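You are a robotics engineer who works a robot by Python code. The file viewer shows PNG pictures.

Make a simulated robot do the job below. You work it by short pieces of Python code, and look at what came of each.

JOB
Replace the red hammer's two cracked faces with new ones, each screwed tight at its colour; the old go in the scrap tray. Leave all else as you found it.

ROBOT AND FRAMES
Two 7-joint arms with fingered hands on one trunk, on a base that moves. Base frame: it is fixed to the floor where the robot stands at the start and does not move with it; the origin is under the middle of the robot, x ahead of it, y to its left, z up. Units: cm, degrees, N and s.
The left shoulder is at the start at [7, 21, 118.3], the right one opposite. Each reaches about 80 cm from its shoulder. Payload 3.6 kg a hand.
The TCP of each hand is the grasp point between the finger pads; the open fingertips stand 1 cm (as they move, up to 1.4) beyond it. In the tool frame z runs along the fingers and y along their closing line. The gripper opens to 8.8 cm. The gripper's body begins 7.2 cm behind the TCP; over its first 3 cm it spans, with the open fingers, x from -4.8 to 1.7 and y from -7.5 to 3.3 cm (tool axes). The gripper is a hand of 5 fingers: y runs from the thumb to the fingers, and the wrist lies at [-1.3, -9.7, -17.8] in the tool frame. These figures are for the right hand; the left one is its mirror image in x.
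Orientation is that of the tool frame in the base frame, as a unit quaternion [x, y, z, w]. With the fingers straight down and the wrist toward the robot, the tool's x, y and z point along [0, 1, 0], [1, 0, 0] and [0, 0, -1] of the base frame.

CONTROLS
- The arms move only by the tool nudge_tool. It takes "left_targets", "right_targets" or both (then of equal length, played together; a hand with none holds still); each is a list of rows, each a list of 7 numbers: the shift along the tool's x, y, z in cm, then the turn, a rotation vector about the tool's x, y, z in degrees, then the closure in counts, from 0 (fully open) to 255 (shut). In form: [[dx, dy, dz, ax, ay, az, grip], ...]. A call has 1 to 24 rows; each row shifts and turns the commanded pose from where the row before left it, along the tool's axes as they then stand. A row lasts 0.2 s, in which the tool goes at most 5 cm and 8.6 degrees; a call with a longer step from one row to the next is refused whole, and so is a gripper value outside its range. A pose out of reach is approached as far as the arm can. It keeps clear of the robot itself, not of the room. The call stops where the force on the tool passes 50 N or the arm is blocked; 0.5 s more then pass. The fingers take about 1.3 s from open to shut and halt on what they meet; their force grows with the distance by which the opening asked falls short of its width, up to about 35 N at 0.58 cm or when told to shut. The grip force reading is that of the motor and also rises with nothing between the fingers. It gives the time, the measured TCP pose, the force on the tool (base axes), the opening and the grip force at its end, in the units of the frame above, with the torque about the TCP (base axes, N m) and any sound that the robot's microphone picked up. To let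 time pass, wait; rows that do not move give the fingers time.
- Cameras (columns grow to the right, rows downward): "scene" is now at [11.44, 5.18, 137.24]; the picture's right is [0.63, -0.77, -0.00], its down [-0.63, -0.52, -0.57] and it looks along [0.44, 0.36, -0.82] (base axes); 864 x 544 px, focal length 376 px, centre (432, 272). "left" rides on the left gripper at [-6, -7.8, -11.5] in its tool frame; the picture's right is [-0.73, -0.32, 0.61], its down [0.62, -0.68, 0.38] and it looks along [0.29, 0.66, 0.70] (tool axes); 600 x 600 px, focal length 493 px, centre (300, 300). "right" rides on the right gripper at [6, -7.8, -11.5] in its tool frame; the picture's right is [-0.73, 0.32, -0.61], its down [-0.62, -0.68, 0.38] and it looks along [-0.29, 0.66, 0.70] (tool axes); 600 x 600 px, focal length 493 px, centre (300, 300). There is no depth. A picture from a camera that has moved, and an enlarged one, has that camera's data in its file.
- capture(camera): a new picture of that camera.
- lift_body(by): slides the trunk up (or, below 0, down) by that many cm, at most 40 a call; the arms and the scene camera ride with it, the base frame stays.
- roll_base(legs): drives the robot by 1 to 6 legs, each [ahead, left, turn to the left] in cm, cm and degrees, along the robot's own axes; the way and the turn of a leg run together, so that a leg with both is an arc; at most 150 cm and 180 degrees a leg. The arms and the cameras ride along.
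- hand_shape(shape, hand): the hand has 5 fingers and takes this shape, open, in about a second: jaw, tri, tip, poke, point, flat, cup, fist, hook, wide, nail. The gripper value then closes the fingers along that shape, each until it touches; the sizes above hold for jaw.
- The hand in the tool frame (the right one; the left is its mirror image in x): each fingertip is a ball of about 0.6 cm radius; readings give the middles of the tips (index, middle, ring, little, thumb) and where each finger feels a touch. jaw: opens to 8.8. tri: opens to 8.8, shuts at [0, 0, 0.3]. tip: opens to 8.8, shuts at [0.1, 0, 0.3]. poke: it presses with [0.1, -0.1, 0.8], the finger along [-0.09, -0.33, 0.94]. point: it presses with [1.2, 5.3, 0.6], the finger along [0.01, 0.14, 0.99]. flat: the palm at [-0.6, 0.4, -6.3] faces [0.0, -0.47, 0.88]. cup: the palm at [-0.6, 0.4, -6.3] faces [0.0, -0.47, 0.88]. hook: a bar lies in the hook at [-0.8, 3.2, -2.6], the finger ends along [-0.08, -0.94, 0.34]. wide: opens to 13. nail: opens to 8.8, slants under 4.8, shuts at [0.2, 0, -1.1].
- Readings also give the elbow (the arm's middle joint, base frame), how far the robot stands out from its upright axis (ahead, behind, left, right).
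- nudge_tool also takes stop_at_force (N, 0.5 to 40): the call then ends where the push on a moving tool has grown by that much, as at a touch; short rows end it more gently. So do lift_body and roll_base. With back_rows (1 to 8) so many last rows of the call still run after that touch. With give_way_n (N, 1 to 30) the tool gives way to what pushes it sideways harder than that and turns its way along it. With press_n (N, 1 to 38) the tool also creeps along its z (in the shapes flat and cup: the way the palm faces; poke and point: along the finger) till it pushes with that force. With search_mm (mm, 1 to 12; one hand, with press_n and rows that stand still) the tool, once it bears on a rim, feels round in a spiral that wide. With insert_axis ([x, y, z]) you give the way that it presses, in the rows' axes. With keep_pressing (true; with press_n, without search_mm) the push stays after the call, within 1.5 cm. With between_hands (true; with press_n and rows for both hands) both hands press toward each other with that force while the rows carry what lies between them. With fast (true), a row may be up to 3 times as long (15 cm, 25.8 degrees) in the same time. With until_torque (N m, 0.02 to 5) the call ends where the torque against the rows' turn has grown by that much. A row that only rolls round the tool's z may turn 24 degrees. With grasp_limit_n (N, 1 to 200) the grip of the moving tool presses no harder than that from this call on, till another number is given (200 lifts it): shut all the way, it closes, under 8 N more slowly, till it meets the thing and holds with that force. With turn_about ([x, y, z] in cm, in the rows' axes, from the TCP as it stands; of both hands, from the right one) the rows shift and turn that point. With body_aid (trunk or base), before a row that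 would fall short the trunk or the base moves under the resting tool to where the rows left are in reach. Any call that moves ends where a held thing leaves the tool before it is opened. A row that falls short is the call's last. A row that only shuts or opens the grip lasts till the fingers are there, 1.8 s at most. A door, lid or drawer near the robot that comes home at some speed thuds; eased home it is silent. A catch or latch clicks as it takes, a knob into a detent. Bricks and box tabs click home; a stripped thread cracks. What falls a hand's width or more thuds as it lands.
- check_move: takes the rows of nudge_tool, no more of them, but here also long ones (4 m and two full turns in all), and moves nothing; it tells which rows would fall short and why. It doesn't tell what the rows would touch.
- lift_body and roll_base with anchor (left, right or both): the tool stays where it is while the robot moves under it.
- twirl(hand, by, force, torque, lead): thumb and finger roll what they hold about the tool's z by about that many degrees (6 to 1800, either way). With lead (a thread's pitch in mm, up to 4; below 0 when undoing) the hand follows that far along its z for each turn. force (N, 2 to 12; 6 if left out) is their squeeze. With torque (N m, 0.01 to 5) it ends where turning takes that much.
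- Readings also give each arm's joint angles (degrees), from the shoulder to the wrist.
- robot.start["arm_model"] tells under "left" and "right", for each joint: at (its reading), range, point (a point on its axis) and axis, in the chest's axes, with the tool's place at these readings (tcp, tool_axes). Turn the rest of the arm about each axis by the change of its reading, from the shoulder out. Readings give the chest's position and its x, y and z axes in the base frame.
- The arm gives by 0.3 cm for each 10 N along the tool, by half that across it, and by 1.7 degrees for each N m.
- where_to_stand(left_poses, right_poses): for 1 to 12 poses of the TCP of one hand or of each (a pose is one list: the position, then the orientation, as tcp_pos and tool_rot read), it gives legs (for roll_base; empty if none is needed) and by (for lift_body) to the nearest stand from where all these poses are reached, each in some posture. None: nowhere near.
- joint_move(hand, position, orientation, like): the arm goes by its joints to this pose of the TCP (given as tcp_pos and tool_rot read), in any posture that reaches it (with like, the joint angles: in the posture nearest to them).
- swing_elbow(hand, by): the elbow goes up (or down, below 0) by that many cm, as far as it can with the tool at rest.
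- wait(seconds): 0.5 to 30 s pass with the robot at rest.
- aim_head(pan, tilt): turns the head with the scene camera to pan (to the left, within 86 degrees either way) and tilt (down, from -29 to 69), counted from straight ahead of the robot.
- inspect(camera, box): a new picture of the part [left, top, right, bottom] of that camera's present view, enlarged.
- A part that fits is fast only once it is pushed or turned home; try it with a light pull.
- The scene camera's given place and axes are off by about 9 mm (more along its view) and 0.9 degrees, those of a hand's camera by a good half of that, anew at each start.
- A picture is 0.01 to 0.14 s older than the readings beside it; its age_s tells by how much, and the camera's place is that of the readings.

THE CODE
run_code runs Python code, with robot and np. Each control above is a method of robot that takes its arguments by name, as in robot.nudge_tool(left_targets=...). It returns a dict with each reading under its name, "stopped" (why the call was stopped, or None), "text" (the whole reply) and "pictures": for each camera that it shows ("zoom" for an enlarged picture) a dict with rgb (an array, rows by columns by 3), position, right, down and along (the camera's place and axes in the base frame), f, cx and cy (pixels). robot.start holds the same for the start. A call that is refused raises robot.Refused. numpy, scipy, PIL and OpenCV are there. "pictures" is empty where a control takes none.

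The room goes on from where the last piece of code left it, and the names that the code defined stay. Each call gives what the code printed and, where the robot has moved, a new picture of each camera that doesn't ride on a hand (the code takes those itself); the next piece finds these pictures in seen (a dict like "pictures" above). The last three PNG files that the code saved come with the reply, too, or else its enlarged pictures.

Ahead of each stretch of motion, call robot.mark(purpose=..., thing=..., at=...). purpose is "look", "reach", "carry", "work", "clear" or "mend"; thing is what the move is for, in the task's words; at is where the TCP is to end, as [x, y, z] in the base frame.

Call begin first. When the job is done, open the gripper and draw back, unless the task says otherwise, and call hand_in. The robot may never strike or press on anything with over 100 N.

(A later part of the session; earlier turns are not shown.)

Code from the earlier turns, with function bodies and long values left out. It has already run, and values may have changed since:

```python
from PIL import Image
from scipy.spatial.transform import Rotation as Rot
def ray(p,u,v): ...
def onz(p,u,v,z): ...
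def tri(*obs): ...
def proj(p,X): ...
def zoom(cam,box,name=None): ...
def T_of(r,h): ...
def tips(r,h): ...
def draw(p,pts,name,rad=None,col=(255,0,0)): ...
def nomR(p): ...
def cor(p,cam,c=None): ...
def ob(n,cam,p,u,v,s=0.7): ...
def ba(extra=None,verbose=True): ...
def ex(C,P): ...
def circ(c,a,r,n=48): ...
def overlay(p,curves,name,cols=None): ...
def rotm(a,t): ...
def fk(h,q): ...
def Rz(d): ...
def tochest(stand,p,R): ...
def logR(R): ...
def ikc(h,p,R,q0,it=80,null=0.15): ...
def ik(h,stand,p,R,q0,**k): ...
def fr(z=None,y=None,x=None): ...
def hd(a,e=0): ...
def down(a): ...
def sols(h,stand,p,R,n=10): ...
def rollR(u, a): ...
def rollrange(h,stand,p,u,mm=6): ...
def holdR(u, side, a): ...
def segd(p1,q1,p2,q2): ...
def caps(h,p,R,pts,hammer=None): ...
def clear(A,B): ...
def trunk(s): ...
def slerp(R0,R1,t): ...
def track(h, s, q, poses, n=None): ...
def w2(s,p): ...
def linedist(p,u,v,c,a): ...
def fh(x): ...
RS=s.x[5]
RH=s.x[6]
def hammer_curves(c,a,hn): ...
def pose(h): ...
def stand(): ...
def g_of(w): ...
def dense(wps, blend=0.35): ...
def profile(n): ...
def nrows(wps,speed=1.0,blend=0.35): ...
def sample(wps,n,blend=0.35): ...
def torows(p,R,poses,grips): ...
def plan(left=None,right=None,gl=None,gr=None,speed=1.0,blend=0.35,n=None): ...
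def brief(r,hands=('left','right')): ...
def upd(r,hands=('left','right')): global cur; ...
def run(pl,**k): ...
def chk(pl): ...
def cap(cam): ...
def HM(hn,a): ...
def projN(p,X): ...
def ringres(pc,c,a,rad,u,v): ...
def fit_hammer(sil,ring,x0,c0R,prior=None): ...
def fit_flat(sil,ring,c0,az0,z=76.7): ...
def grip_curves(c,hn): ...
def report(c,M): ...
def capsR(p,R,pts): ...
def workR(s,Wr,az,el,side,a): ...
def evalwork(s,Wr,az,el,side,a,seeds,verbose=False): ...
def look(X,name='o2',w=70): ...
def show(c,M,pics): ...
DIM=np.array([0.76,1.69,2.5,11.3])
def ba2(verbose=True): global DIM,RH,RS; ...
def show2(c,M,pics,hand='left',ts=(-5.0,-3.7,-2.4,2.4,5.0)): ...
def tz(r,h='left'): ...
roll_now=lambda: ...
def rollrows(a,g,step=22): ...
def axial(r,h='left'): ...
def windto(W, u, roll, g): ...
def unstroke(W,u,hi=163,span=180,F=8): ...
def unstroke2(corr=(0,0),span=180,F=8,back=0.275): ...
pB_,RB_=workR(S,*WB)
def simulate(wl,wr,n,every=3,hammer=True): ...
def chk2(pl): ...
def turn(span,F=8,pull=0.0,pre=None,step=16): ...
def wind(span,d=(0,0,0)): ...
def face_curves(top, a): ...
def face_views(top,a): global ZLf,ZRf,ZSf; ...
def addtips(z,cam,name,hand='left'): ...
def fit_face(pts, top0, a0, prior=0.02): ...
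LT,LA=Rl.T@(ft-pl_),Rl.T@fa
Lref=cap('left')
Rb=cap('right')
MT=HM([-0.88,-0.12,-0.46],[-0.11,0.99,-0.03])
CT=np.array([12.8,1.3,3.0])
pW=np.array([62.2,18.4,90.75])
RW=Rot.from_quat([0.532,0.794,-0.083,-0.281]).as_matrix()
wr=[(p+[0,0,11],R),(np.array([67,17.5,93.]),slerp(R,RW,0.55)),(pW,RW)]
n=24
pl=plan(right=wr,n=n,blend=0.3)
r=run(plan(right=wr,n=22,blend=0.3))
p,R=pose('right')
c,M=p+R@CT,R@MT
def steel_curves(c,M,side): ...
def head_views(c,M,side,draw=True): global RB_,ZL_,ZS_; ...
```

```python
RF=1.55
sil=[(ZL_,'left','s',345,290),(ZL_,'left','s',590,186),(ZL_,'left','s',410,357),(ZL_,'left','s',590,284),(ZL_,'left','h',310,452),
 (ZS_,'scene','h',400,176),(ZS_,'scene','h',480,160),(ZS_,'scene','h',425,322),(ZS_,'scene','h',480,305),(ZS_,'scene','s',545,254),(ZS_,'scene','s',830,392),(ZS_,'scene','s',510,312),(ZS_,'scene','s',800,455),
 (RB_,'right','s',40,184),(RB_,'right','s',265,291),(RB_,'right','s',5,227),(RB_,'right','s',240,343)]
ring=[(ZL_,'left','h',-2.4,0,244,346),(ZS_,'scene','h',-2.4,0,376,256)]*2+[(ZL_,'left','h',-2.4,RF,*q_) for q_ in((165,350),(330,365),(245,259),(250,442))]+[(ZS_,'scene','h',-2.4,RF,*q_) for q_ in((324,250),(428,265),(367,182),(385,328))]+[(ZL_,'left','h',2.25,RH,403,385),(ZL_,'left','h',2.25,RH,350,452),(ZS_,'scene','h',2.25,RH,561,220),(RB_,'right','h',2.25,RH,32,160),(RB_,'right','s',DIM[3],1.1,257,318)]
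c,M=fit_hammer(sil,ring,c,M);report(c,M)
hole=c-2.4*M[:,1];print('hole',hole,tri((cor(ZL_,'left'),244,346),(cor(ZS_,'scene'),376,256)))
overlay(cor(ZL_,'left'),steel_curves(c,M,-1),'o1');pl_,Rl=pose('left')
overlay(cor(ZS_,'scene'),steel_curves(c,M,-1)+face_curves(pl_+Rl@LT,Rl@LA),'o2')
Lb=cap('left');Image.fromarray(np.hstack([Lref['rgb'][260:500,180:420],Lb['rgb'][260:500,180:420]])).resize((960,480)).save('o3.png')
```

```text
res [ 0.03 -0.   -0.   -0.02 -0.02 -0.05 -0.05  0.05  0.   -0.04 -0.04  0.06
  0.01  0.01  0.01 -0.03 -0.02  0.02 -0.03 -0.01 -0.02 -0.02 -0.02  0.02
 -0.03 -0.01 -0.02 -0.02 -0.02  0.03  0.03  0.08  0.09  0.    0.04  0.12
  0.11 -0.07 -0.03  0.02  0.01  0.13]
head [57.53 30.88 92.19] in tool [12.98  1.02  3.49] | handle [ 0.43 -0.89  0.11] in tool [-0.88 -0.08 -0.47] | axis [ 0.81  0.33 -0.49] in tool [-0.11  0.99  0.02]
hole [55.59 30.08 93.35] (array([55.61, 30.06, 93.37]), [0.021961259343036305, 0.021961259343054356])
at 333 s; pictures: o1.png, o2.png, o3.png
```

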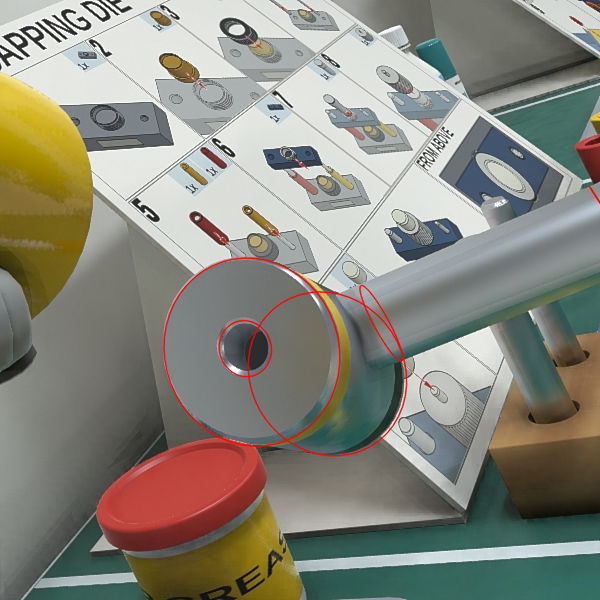

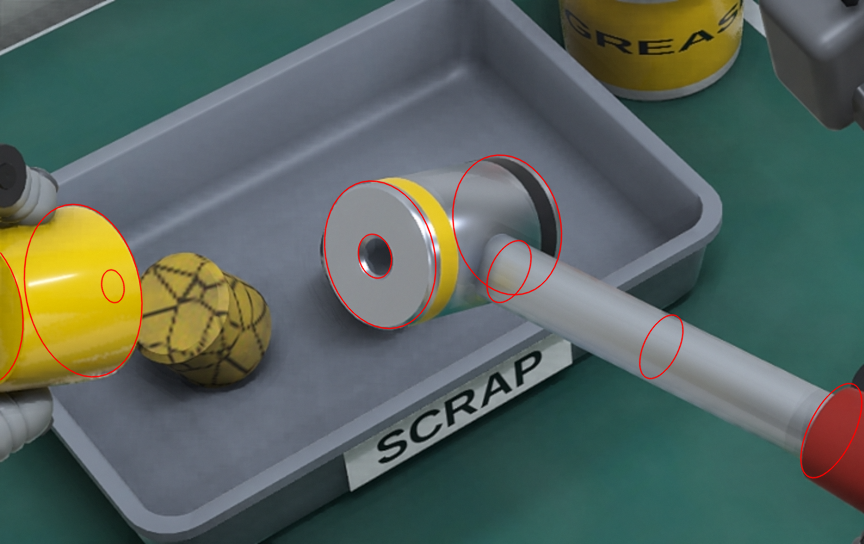

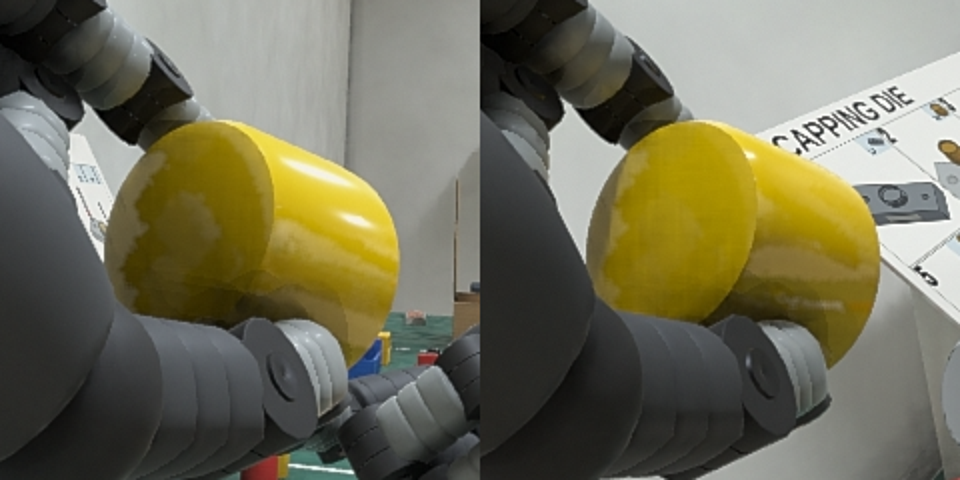

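```python
u=M[:,1];Rref=rollR(u,0);RLg=Rref@Rz(-22)
def Lpose_for(gap,RLg):  # stud tip this far before the hole's plane
    return hole-(gap+0.8)*u-RLg@LT
Wg=Lpose_for(0.6,RLg)
robot.mark(purpose='carry',thing='new yellow face',at=Lpose_for(-0.2,RLg).round(1).tolist())
r=run(plan(left=[(Wg-2.5*u,RLg),(Wg,RLg)],n=6));print(pose('left')[1].T@(Wg-pose('left')[0]),pose('left')[1].T@u)
def joint_views(side,gapc=0.7):
    global ZL_,ZS_,RB_
    pl_,Rl=pose('left');b=cap('left');uu=np.clip(proj(cor(b,'left'),hole-0.7*u),130,470);ZL_=zoom('left',[uu[0]-130,uu[1]-130,uu[0]+130,uu[1]+130])
    ZS_=look(hole-0.3*u,None,45);RB_=cap('right')
    for i,(z,cam) in enumerate(((ZL_,'left'),(ZS_,'scene'),(RB_,'right'))):
        A=steel_curves(c,M,side);B=face_curves(pl_+Rl@LT,Rl@LA)
        overlay(cor(z,cam),A+B,'o%d'%(i+1),[(255,0,0)]*len(A)+[(0,255,255)]*3)
joint_views(-1)
```

```text
t 334.9 stopped None
  left [53.02, 29.08, 94.84] [0.333, 0.796, 0.36, 0.355] F [-0.5, 0.2, 0.3] T [0.01, 0.01, -0.03] gap 2.72 ff 8.1 q [16.3, 45.1, -45.6, 117.1, 124.4, 22.4, -64.5]
  > left_touch: [[-0.06, 1.51, 0.43], -, -, -, [0.0, -1.68, 0.24]]
  > right_touch: [[0.82, 1.31, -2.36], -, -, [-4.08, 1.05, -5.28], [0.26, -1.06, -2.77]]
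  > left joints allow a turn about the tool's z of: [10.0, -90.0]
[-0.02  0.04 -0.04] [-0.  0.  1.]
at 335 s; pictures: scene, o1.png, o2.png, o3.png
```

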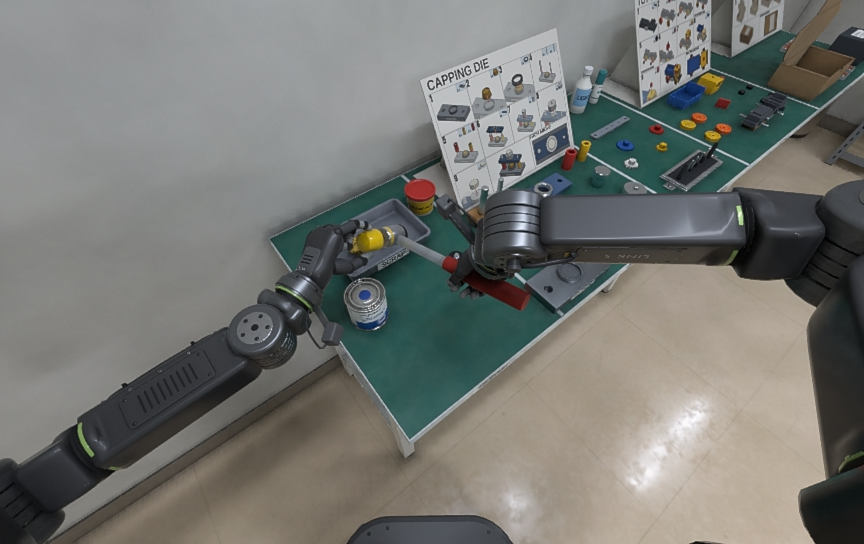

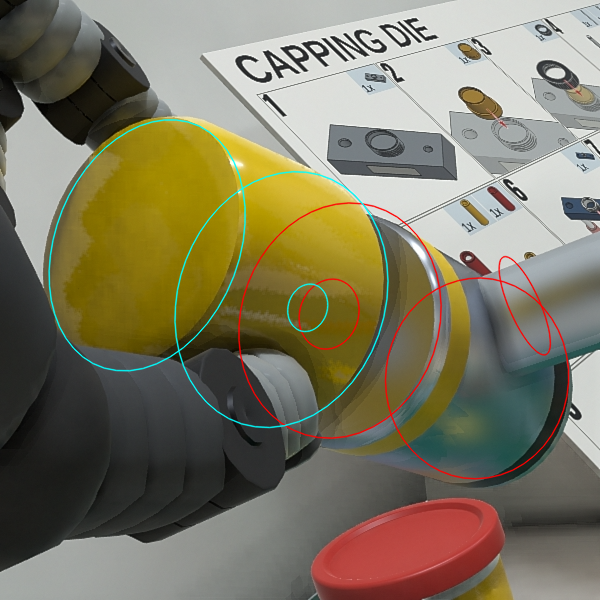

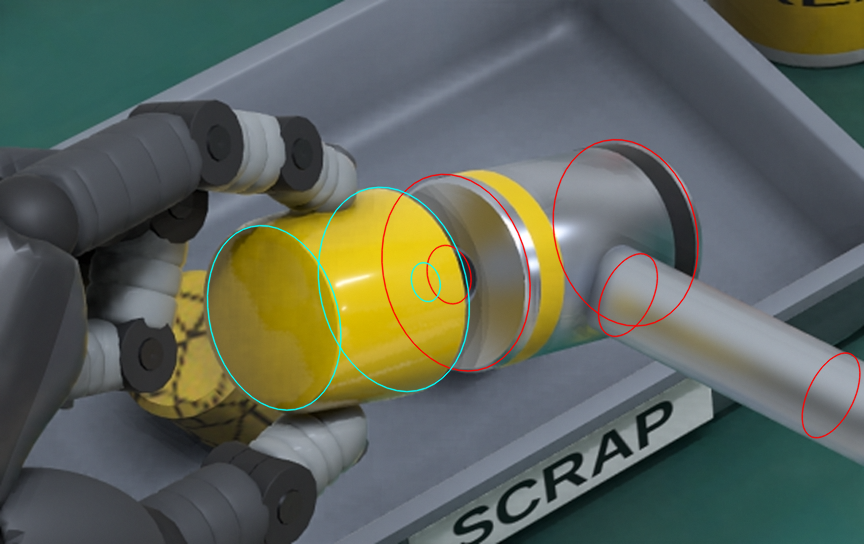

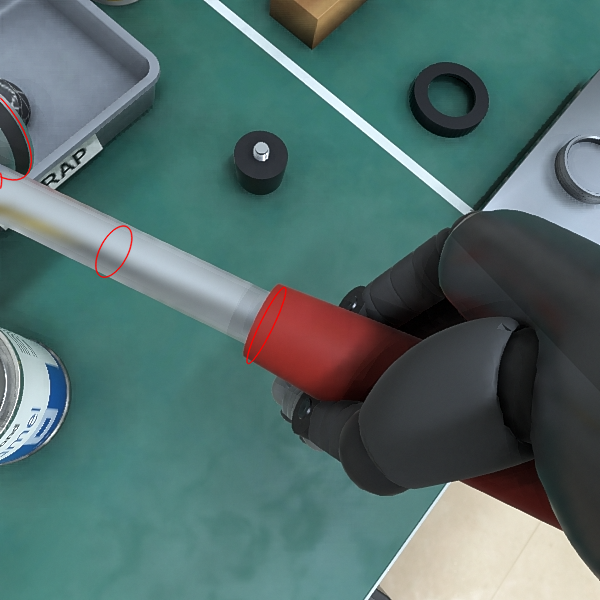

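```python
print(robot.check_move(left_targets=[[0.05,-0.05,1.2,0,0,0,255]]+rollrows(185,255,14))['text'].split('\n')[0])
pA=pose('left')[0]
r=run({'left_targets':[[0.05,-0.05,0.3,0,0,0,255]]+[[0,0,0.18,0,0,0,255]]*5+[[0,0,0,0,0,0,255]]*3},stop_at_force=3)
print(axial(r),pose('left')[1].T@(pose('left')[0]-pA),r['left_fingertips'])
joint_views(-1)
```

```text
every row is in reach
t 337.3 stopped None
  left [54.06, 29.46, 94.18] [0.333, 0.796, 0.36, 0.355] F [-0.7, 0.5, -0.6] T [-0.02, 0.02, 0.02] gap 2.7 ff 7.4 q [17.3, 42.8, -46.1, 114.4, 123.5, 21.6, -64.4]
  > left_mean force: [-0.1, 0.16, -0.04]
  > left_touch: [[0.0, 1.58, 0.38], -, -, -, [-0.01, -1.79, 0.23]]
  > right_mean force: [0.16, -0.16, -4.49]
  > right_touch: [[0.82, 1.29, -2.48], -, -, [-4.06, 1.05, -5.28], [0.14, -1.15, -2.74]]
  > left joints allow a turn about the tool's z of: [10.0, -90.0]
[ 0.19  0.02 -0.01] [-0.03 -0.05  1.29] [[-0.02, 1.93, 0.33], [0.69, -0.19, -4.89], [2.08, -0.41, -5.45], [3.06, -0.57, -5.86], [0.01, -2.08, 0.15]]
at 337 s; pictures: scene, o1.png, o2.png, o3.png
```

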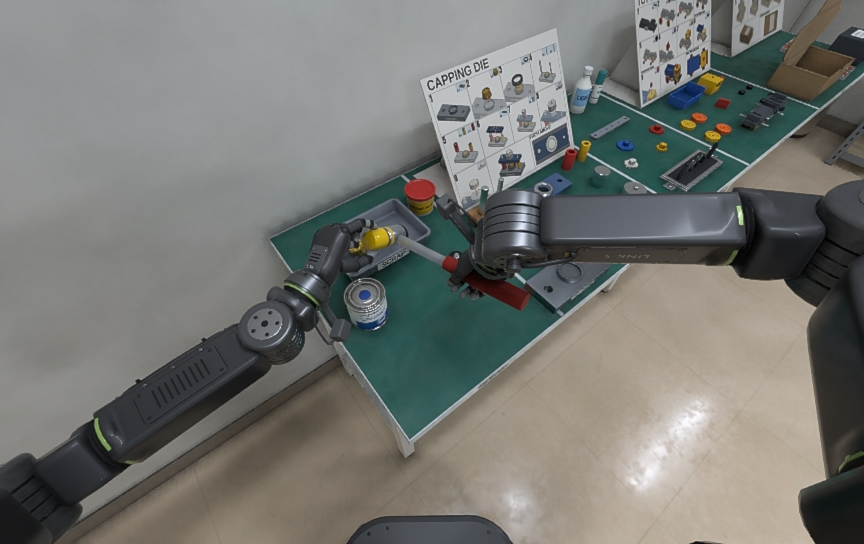

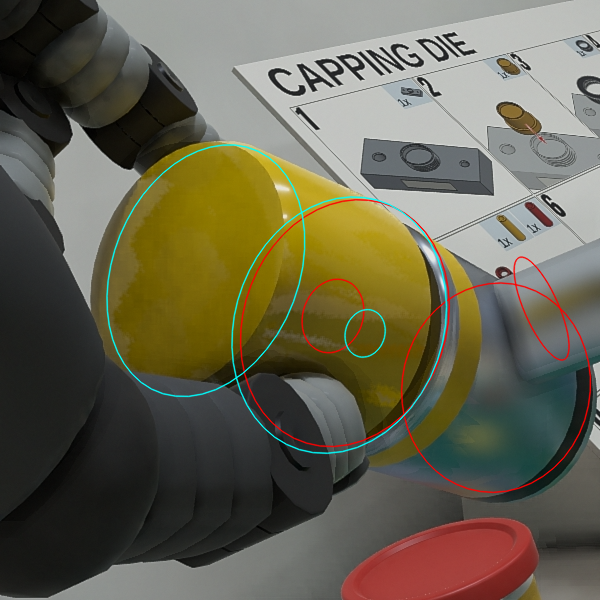

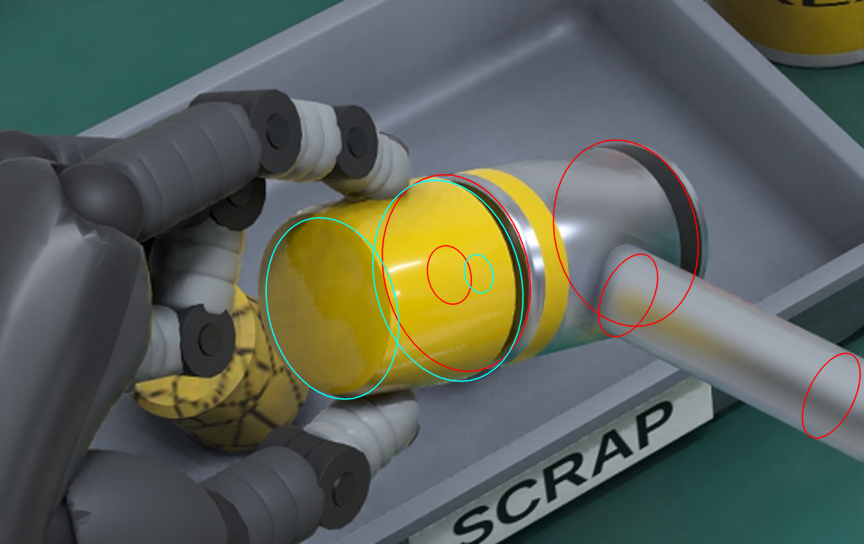

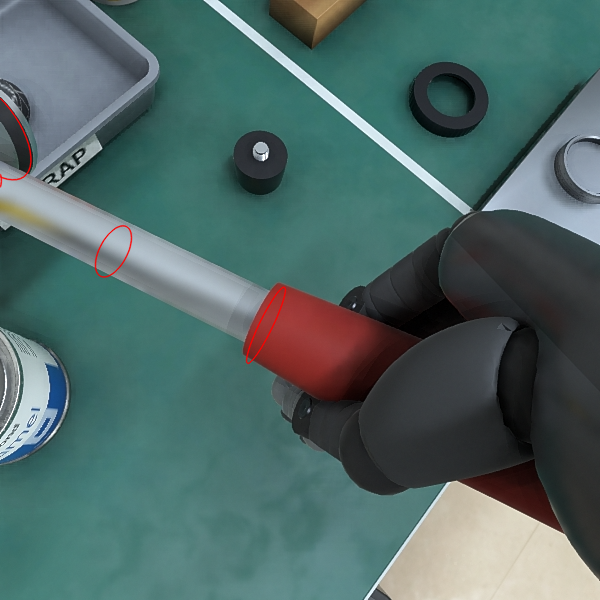

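```python
robot.mark(purpose='work',thing='new yellow face',at=pose('left')[0].round(1).tolist())
pA=pose('left')[0]
r=run({'left_targets':[[0,0,0,0,0,0,255]]*2+rollrows(185,255,14)},press_n=2,grasp_limit_n=11)
print(axial(r),tz(r),pose('left')[1].T@(pose('left')[0]-pA),r['left_fingertips'],roll_now())
joint_views(-1)
```

```text
t 341.5 stopped None
  left [54.48, 29.73, 93.88] [0.78, -0.365, 0.341, -0.376] F [-1.0, 0.2, -0.8] T [-0.02, -0.02, 0.01] gap 2.42 ff 5.1 q [51.4, 36.7, -52.0, 107.1, 67.2, -82.0, -153.9]
  > left_touch: [[0.06, 1.59, 0.41], -, -, -, [-0.07, -1.65, 0.33]]
  > right_touch: [[0.85, 1.34, -2.39], -, -, -, [0.2, -1.0, -2.67]]
  > left joints allow a turn about the tool's z of: [110.0, -270.0]
[-0.87  0.89 -0.35] -0.028 [-0.09 -0.    0.58] [[-0.02, 1.93, 0.33], [0.74, -0.23, -4.71], [2.1, -0.37, -5.36], [3.06, -0.57, -5.86], [-0.14, -2.22, 0.33]] 162.76050848807188
at 341 s; pictures: scene, o1.png, o2.png, o3.png
```

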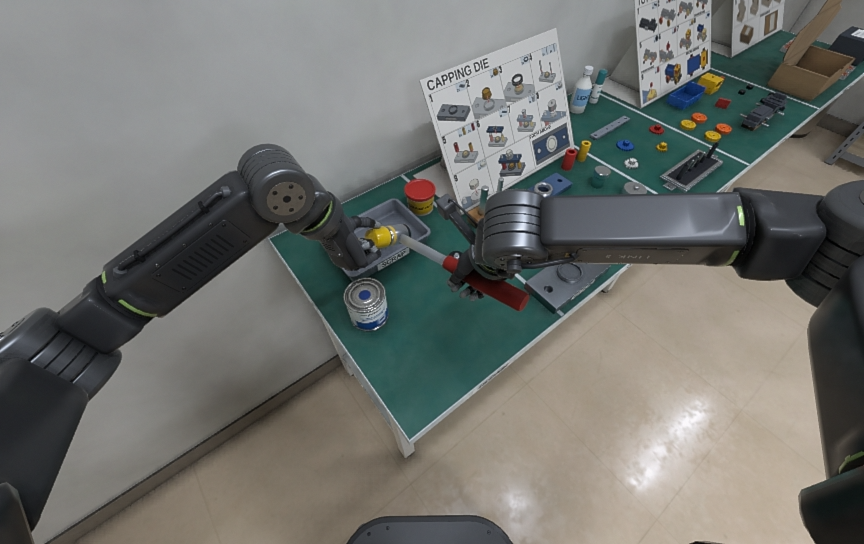

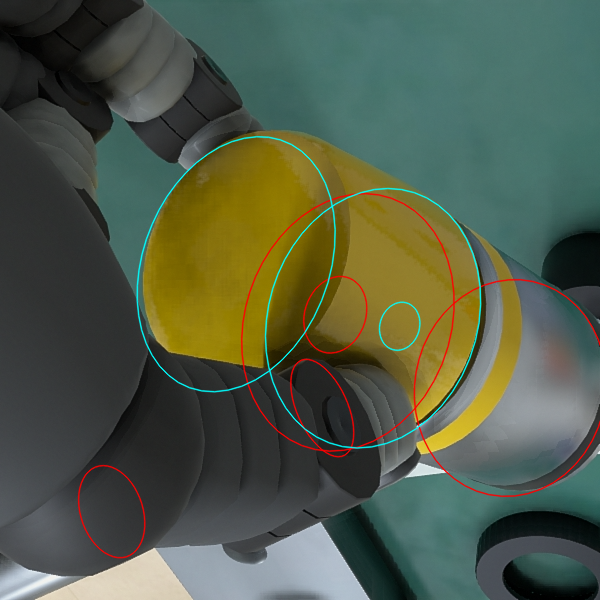

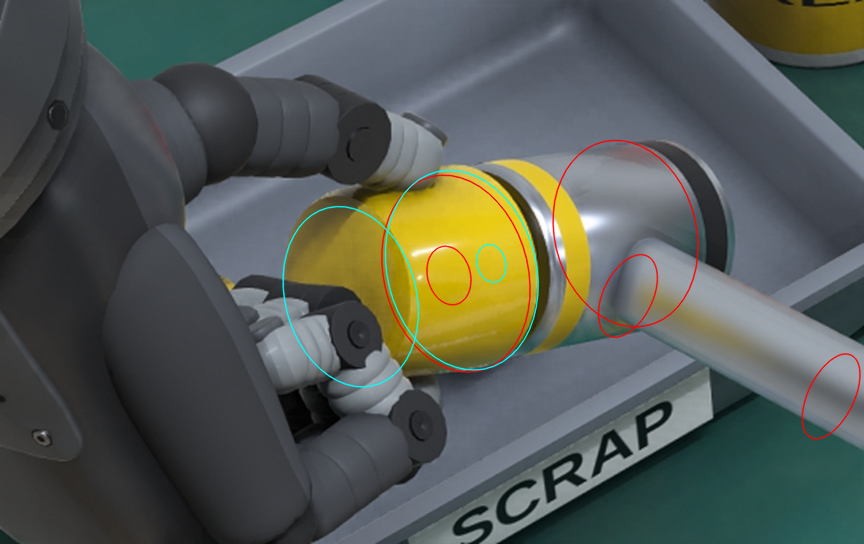

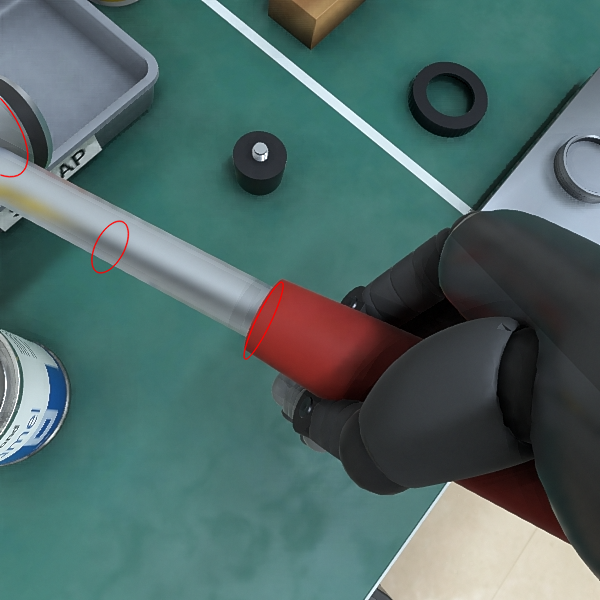

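```python
pA=pose('left')[0]
r=run({'left_targets':[[0,0,-0.22,0,0,0,255]]*5+[[0,0,0,0,0,0,255]]*3},stop_at_force=3)
print(axial(r),tz(r),pose('left')[1].T@(pose('left')[0]-pA),r['left_fingertips'])
joint_views(-1)
```

```text
t 343.4 stopped stopped in row 7 (left hand): the force on the tool changed by as much as was asked; the commanded pose now lies on the row's line, as far along as the tool got
  left [53.86, 29.23, 94.33] [0.781, -0.367, 0.339, -0.375] F [-0.1, -0.5, -2.1] T [-0.02, -0.03, 0.03] gap 2.62 ff 9.6 q [58.0, 41.5, -60.9, 109.2, 71.5, -76.6, -150.5]
  > left_mean force: [2.66, 0.62, -1.29]
  > left_touch: [[0.05, 1.6, 0.4], -, -, -, [-0.09, -1.72, 0.32]]
  > right_mean force: [-2.14, -0.55, -3.16]
  > right_touch: [[0.86, 1.15, -2.37], -, -, [-3.98, 0.96, -5.26], [0.22, -1.14, -2.72]]
  > left joints allow a turn about the tool's z of: [100.0, -270.0]
  > stopped in row 7 (left hand): the force on the tool changed by as much as was asked; the commanded pose now lies on the row's line, as far along as the tool got
[ 0.49 -0.05  2.98] -0.041 [ 0.22  0.05 -0.89] [[-0.02, 1.93, 0.33], [0.67, -0.21, -4.91], [2.07, -0.45, -5.49], [3.06, -0.57, -5.86], [0.0, -2.1, 0.21]]
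at 343 s; pictures: scene, o1.png, o2.png, o3.png
```

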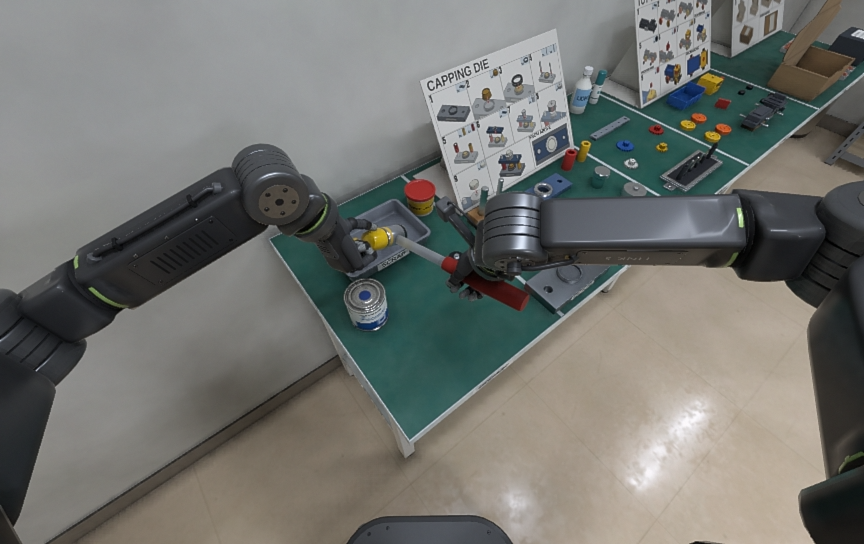

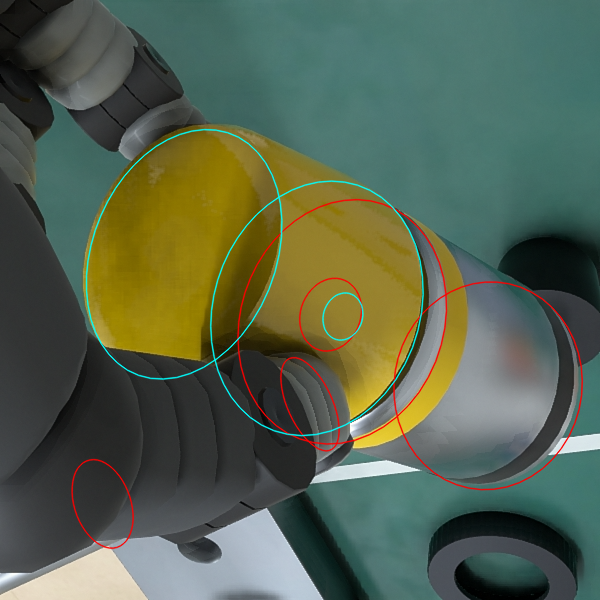

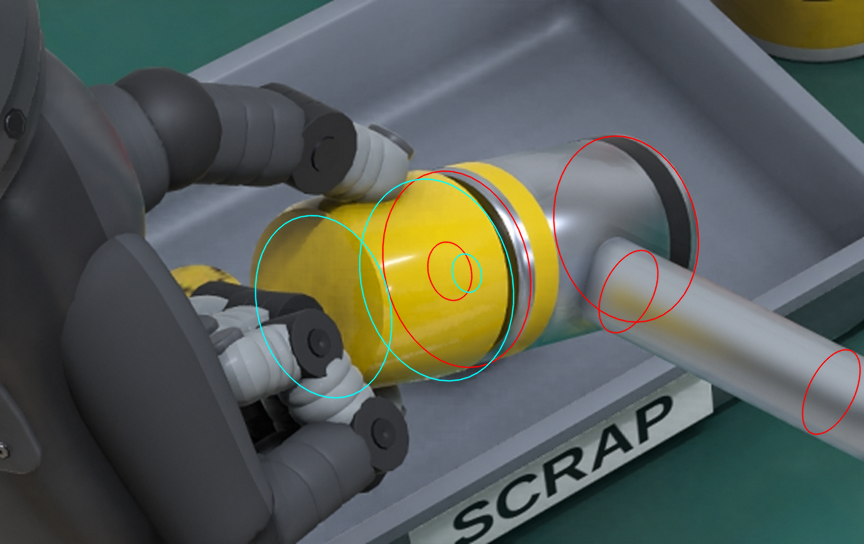

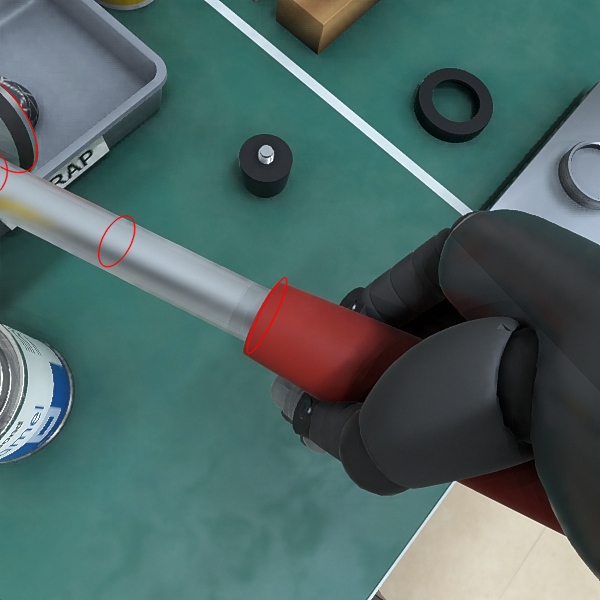

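```python
tot=185
g=g_of(4.8)
r=run({'left_targets':[[0,0,0.3,0,0,0,255],[0,0,0.25,0,0,0,g]]+rollrows(-183,g)});print(roll_now())
joint_views(-1)
```

```text
t 347.1 stopped None
  left [54.13, 29.42, 94.14] [0.346, 0.79, 0.368, 0.347] F [0.2, -0.5, -0.6] T [0.01, -0.02, 0.0] gap 4.86 ff 0.1 q [8.5, 34.2, -33.0, 113.9, 140.1, 11.6, -90.8]
  > right_touch: [[0.84, 1.22, -2.27], -, -, [-3.94, 0.93, -5.35], [0.24, -1.04, -2.69]]
  > left joints allow a turn about the tool's z of: [290.0, -90.0]
-19.92903152148225
at 347 s; pictures: scene, o1.png, o2.png, o3.png
```

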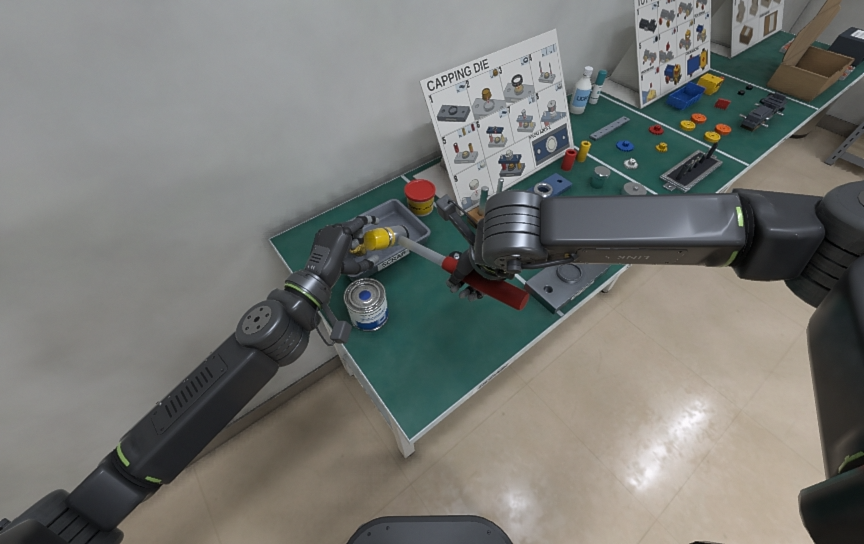

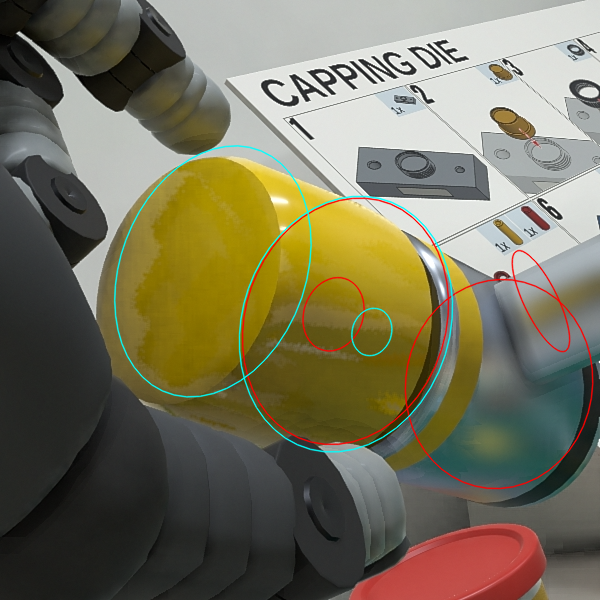

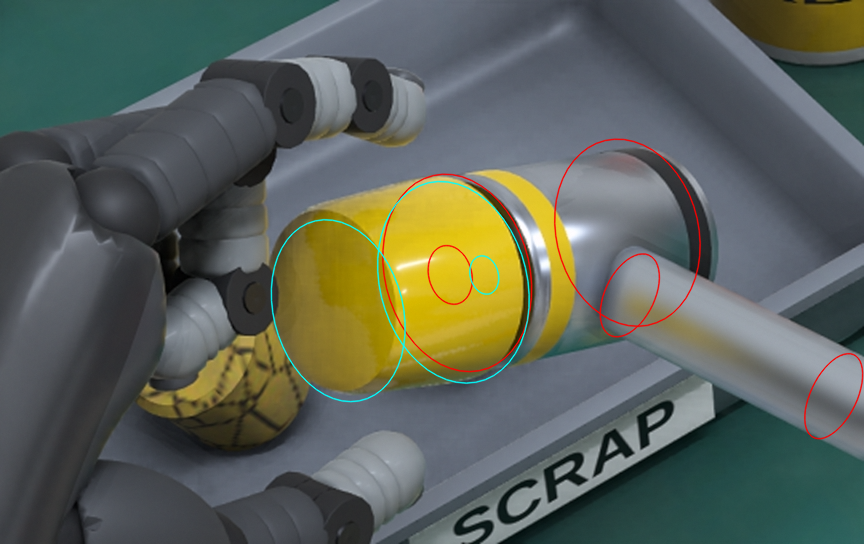

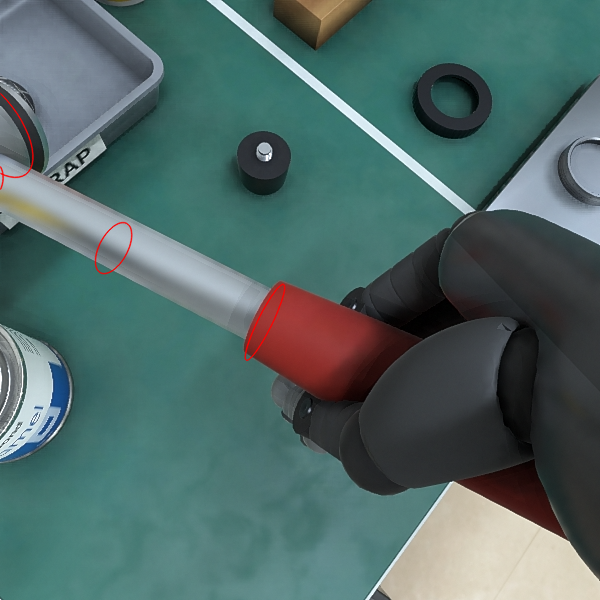

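```python
def screw(span,pre=None,F=8,tq=0.15):
    r=run({'left_targets':([pre+[g_of(4.3)]] if pre else [])+[[0,0,0,0,0,0,255]]},grasp_limit_n=F)
    a0=roll_now()
    r=run({'left_targets':rollrows(span,255,16)+[[0,0,0,0,0,0,255]]*2},until_torque=tq)
    turned=(roll_now()-a0)%360
    print('   turned',round(turned),'tips',r['left_fingertips'][0],r['left_fingertips'][4],'F tool',axial(r),'tz',tz(r));return r,turned
r,t=screw(180,pre=[0.12,-0.03,0.1,0,0,0]);tot+=t
for k in range(2):
    if r['stopped'] or np.linalg.norm(axial(r)[:2])>4.5:break
    F=axial(r);d=np.clip(0.04*F[:2],-0.15,0.15)
    r=wind(-180,(float(d[0]),float(d[1]),0.075))
    if r['stopped']:break
    r,t=screw(180);tot+=t
print(tot);joint_views(-1)
```

```text
t 349.0 stopped None
  left [54.21, 29.59, 94.15] [0.346, 0.79, 0.368, 0.347] F [-0.4, -1.0, -0.1] T [-0.05, 0.01, -0.01] gap 2.87 ff 8.2 q [8.6, 34.0, -32.9, 113.5, 139.9, 11.4, -90.8]
  > left_touch: [[-0.04, 1.46, 0.26], -, -, -, [-0.05, -1.69, 0.33]]
  > right_touch: [[0.8, 1.28, -2.42], -, -, [-3.99, 0.98, -5.42], [0.2, -1.14, -2.64]]
  > left joints allow a turn about the tool's z of: [290.0, -90.0]
t 352.5 stopped None
  left [54.05, 29.67, 94.16] [0.789, -0.349, 0.346, -0.369] F [-0.8, 1.7, 0.3] T [-0.04, 0.02, 0.03] gap 2.83 ff 8.2 q [65.5, 43.5, -70.7, 107.4, 76.7, -69.3, -148.3]
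  > left_mean force: [-1.73, 2.23, -0.1]
  > left_touch: [[0.0, 1.51, 0.26], -, -, -, [-0.1, -1.81, 0.19]]
  > right_mean force: [1.64, -2.23, -4.08]
  > right_touch: [[0.83, 1.14, -2.42], -, -, [-4.03, 0.95, -5.4], [0.21, -1.11, -2.71]]
  > left joints allow a turn about the tool's z of: [110.0, -260.0]
   turned 180 tips [-0.08, 1.82, 0.24] [-0.12, -2.2, 0.13] F tool [-2.72 -0.49 -0.58] tz -0.04
t 355.2 stopped None
  left [54.21, 29.56, 94.03] [0.346, 0.791, 0.366, 0.348] F [-0.3, 0.8, -0.5] T [-0.02, -0.01, 0.03] gap 4.79 ff 0.1 q [9.3, 34.6, -33.6, 113.0, 138.5, 11.6, -88.3]
  > right_touch: [[0.81, 1.28, -2.44], -, -, [-3.94, 0.87, -5.46], [0.29, -1.08, -2.74]]
  > left joints allow a turn about the tool's z of: [290.0, -90.0]
t 356.6 stopped None
  left [54.22, 29.55, 94.05] [0.346, 0.79, 0.366, 0.348] F [-0.2, -0.3, 0.4] T [0.01, -0.01, -0.04] gap 2.76 ff 8.0 q [9.3, 34.5, -33.6, 113.1, 138.4, 11.6, -88.4]
  > left_mean force: [0.09, 0.07, 0.22]
  > left_touch: [[-0.09, 1.43, 0.41], -, -, -, [0.0, -1.77, 0.27]]
  > right_mean force: [0.04, -0.15, -4.52]
  > right_touch: [[0.82, 1.24, -2.51], -, -, [-4.0, 0.78, -5.37], [0.16, -1.06, -2.7]]
  > left joints allow a turn about the tool's z of: [290.0, -90.0]
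t 360.4 stopped None
  left [54.2, 29.51, 93.99] [0.791, -0.347, 0.349, -0.364] F [-1.6, 1.0, -0.2] T [-0.03, -0.02, 0.0] gap 2.66 ff 8.1 q [66.0, 43.4, -71.4, 106.8, 77.8, -68.8, -148.6]
  > left_mean force: [-1.13, 1.35, 0.02]
  > left_touch: [[0.01, 1.52, 0.33], -, -, -, [-0.16, -1.88, 0.3]]
  > right_mean force: [1.09, -1.23, -3.98]
  > right_touch: [[0.83, 1.24, -2.38], -, -, [-4.08, 0.81, -5.4], [0.17, -1.12, -2.67]]
  > left joints allow a turn about the tool's z of: [110.0, -250.0]
   turned 180 tips [0.0, 1.79, 0.27] [-0.07, -2.21, 0.27] F tool [-1.66 -0.35 -0.47] tz -0.031
t 363.1 stopped None
  left [54.16, 29.78, 93.93] [0.346, 0.791, 0.366, 0.348] F [-1.1, -0.4, 0.0] T [-0.03, 0.01, -0.02] gap 4.9 ff 0.1 q [9.0, 34.4, -33.4, 113.0, 138.3, 11.3, -88.4]
  > right_touch: [[0.82, 1.15, -2.48], -, -, [-3.95, 0.82, -5.44], [0.21, -1.09, -2.67]]
  > left joints allow a turn about the tool's z of: [290.0, -90.0]
t 364.9 stopped None
  left [54.18, 29.8, 93.98] [0.347, 0.79, 0.367, 0.348] F [-0.2, 0.8, -0.9] T [0.01, -0.03, 0.02] gap 2.65 ff 8.1 q [9.0, 34.3, -33.3, 113.0, 138.2, 11.2, -88.5]
  > left_mean force: [0.06, 0.27, 0.4]
  > left_touch: [[-0.04, 1.58, 0.47], -, -, -, [-0.02, -1.7, 0.31]]
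  > right_mean force: [-0.07, -0.38, -4.84]
  > right_touch: [[0.74, 1.27, -2.49], -, -, [-3.92, 0.74, -5.46], [0.2, -1.08, -2.66]]
  > left joints allow a turn about the tool's z of: [290.0, -90.0]
t 368.2 stopped None
  left [54.35, 29.79, 94.0] [0.791, -0.345, 0.349, -0.366] F [-0.7, 0.1, 0.4] T [-0.03, 0.0, 0.0] gap 2.56 ff 8.2 q [65.4, 43.2, -70.6, 106.7, 77.3, -69.0, -148.6]
  > left_mean force: [0.13, -0.28, -0.05]
  > left_touch: [[0.0, 1.5, 0.38], -, -, -, [-0.06, -1.67, 0.32]]
  > right_mean force: [0.27, 0.63, -4.25]
  > right_touch: [[0.79, 1.27, -2.82], -, -, [-3.87, 0.86, -5.37], [0.23, -1.14, -2.79]]
  > left joints allow a turn about the tool's z of: [110.0, -260.0]
   turned 180 tips [0.0, 1.84, 0.35] [0.01, -2.22, 0.25] F tool [0.28 0.14 0.03] tz -0.024
725.0155141357167
at 368 s; pictures: scene, o1.png, o2.png, o3.png
```

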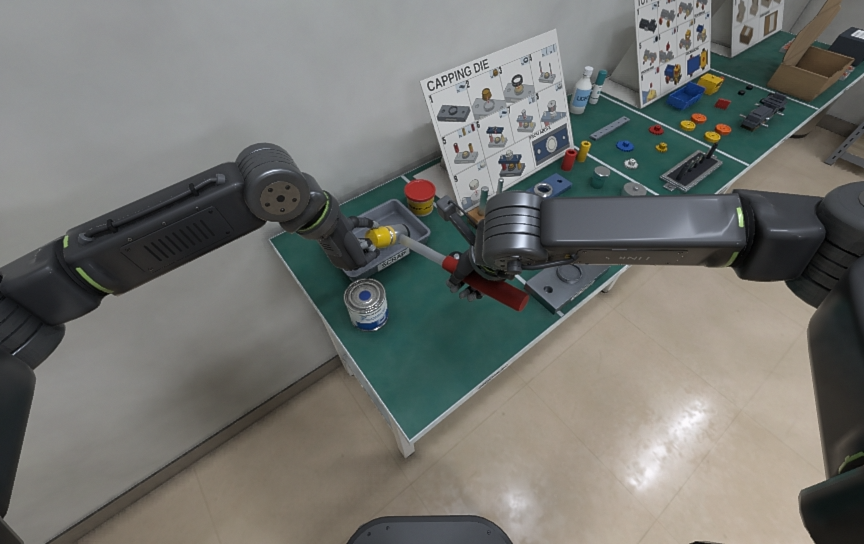

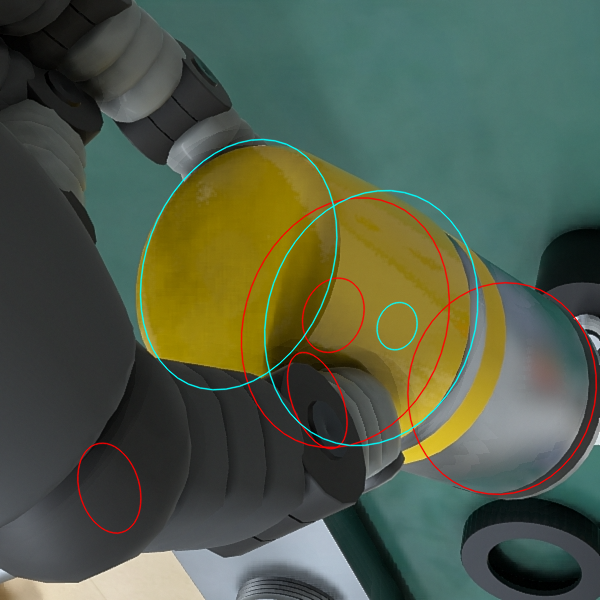

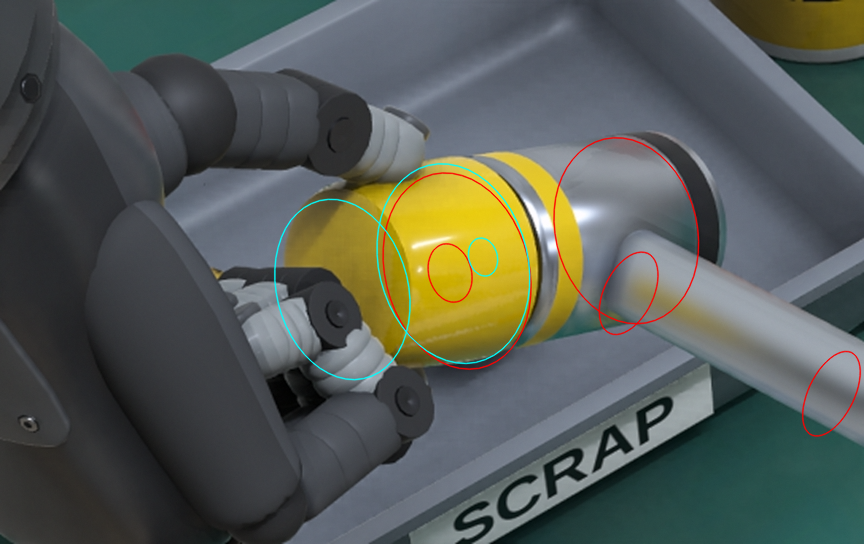

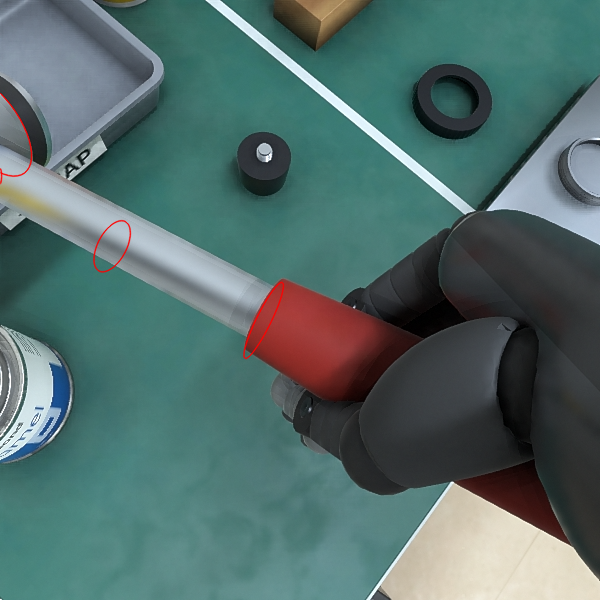

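```python
def brief(r,hands=('left','right')):
    print('t',r['time'],'stopped',r['stopped'])
    for h in hands:
        print(' ',h,r[h+'_tcp_pos'],'F',r.get(h+'_mean force',r[h+'_force']),'T',r[h+'_ft_torque'],'gap',r[h+'_finger_gap'],'ff',r[h+'_finger_force'],'q',np.round(r[h+'_joint angles']).astype(int).tolist())
    std=('time','left_tcp','left_tool','left_force','left_mean','right_mean','left_ft','left_finger','left_shape','left_joint','left_elbow','right_tcp','right_tool','right_force','right_ft','right_finger','right_shape','right_joint','right_elbow','trunk','robot x','stands','chest','head','left joints','right joints','stopped')
    for l in r['text'].split('\n'):
        if l.strip() and not l.startswith(std):print('  >',l)
for k in range(4):
    F=axial(r);d=np.clip(0.04*F[:2],-0.15,0.15)
    r=wind(-180,(float(d[0]),float(d[1]),0.11))
    if r['stopped']:break
    r,t=screw(180,tq=0.12);tot+=t
    if r['stopped'] or np.linalg.norm(axial(r)[:2])>4.5 or tz(r)<-0.09:break
print(tot,roll_now());joint_views(-1)
```

```text
t 371.0 stopped None
  left [54.33, 29.72, 93.78] F [0.2, -0.2, -0.4] T [0.01, 0.01, 0.03] gap 4.97 ff 0.1 q [8, 34, -33, 113, 140, 10, -90]
  > right_touch: [[0.78, 1.14, -2.58], -, -, -, [0.16, -1.12, -2.78]]
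t 372.8 stopped None
  left [54.35, 29.76, 94.03] F [0.03, 0.26, 0.4] T [0.03, 0.0, 0.03] gap 2.7 ff 8.1 q [9, 33, -32, 113, 139, 10, -90]
  > left_touch: [[0.01, 1.48, 0.39], -, -, -, [-0.01, -1.71, 0.31]]
  > right_touch: [[0.75, 1.15, -2.45], -, -, -, [0.11, -1.13, -2.75]]
t 376.1 stopped None
  left [54.32, 29.77, 94.06] F [0.12, -0.93, 0.05] T [-0.06, 0.03, -0.02] gap 2.73 ff 8.0 q [66, 43, -71, 107, 77, -69, -148]
  > left_touch: [[-0.07, 1.53, 0.42], -, -, -, [0.04, -1.83, 0.28]]
  > right_touch: [[0.81, 1.34, -2.88], -, -, -, [0.17, -1.18, -2.97]]
   turned 180 tips [-0.12, 1.82, 0.3] [0.05, -2.2, 0.2] F tool [ 0.82  0.38 -0.25] tz -0.028
t 378.9 stopped None
  left [54.45, 29.79, 93.83] F [-0.8, 0.5, -0.7] T [-0.02, -0.03, -0.01] gap 4.83 ff 0.1 q [8, 33, -32, 113, 142, 11, -93]
  > right_touch: [[0.81, 1.17, -2.46], -, -, -, [0.19, -1.09, -2.86]]
t 380.7 stopped None
  left [54.48, 29.75, 93.86] F [0.13, 0.09, 0.26] T [0.01, -0.06, 0.04] gap 2.74 ff 8.2 q [9, 33, -32, 113, 142, 11, -93]
  > left_touch: [[-0.05, 1.46, 0.26], -, -, -, [-0.06, -1.67, 0.25]]
  > right_touch: [[0.82, 1.14, -2.37], -, -, -, [0.21, -1.09, -2.77]]
t 384.0 stopped None
  left [54.41, 29.75, 93.81] F [-1.41, 1.61, -0.43] T [-0.06, 0.01, 0.02] gap 2.46 ff 8.0 q [66, 43, -72, 106, 77, -69, -149]
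  > left_touch: [[-0.03, 1.43, 0.4], -, -, -, [0.15, -1.79, 0.34]]
  > right_touch: [[0.84, 1.29, -2.89], -, -, -, [0.19, -1.15, -2.76]]
   turned 180 tips [-0.06, 1.87, 0.3] [-0.01, -2.2, 0.36] F tool [-2.15 -0.02 -0.37] tz -0.055
t 386.7 stopped None
  left [54.47, 29.89, 93.73] F [0.0, 0.9, -0.1] T [0.03, -0.06, -0.03] gap 4.74 ff 0.1 q [9, 33, -33, 112, 141, 11, -92]
  > right_touch: [[0.8, 1.2, -2.48], -, -, -, [0.23, -1.07, -2.74]]
t 388.5 stopped None
  left [54.48, 29.89, 93.78] F [-0.17, 0.48, 0.26] T [0.0, 0.0, 0.01] gap 2.75 ff 8.3 q [9, 33, -33, 112, 141, 11, -92]
  > left_touch: [[-0.07, 1.55, 0.38], -, -, -, [0.01, -1.57, 0.28]]
  > right_touch: [[0.8, 1.21, -2.42], -, -, -, [0.24, -0.99, -2.82]]
t 391.8 stopped None
  left [54.37, 29.83, 93.85] F [0.27, -0.76, -0.05] T [0.01, 0.04, 0.02] gap 2.75 ff 8.4 q [65, 43, -71, 106, 77, -69, -148]
  > left_touch: [[-0.06, 1.56, 0.47], -, -, -, [0.08, -1.71, 0.24]]
  > right_touch: [[0.8, 1.23, -2.88], -, -, -, [0.21, -1.2, -3.0]]
   turned 180 tips [-0.03, 1.96, 0.28] [-0.07, -2.19, 0.26] F tool [ 0.73  0.34 -0.02] tz 0.012
t 394.6 stopped None
  left [54.64, 29.77, 93.53] F [-0.3, -0.7, -0.2] T [-0.01, 0.03, 0.02] gap 4.77 ff 0.0 q [9, 33, -33, 112, 138, 11, -89]
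  > right_touch: [[0.75, 1.17, -2.57], -, -, -, [0.14, -1.12, -2.8]]
t 396.2 stopped None
  left [54.65, 29.75, 93.57] F [0.05, 0.02, 0.27] T [-0.01, 0.0, 0.03] gap 3.0 ff 7.8 q [9, 33, -33, 112, 138, 11, -90]
  > left_touch: [[-0.02, 1.8, 0.28], -, -, -, [0.02, -1.41, 0.28]]
  > right_touch: [[0.8, 1.14, -2.45], -, -, -, [0.2, -1.04, -2.74]]
t 400.1 stopped None
  left [54.57, 29.96, 93.76] F [-0.02, 0.71, 1.23] T [-0.09, -0.04, 0.08] gap 2.84 ff 7.8 q [64, 42, -69, 106, 76, -70, -149]
  > left_touch: [[0.04, 1.69, 0.33], -, -, -, [-0.13, -1.52, 0.31]]
  > right_touch: [[0.79, 1.31, -2.97], -, -, -, [0.2, -1.21, -2.96]]
   turned 180 tips [0.08, 2.14, 0.3] [-0.15, -1.88, 0.36] F tool [-0.21 -1.35 -0.37] tz -0.125
1444.7426952578758 159.63452446552967
at 400 s; pictures: scene, o1.png, o2.png, o3.png
```

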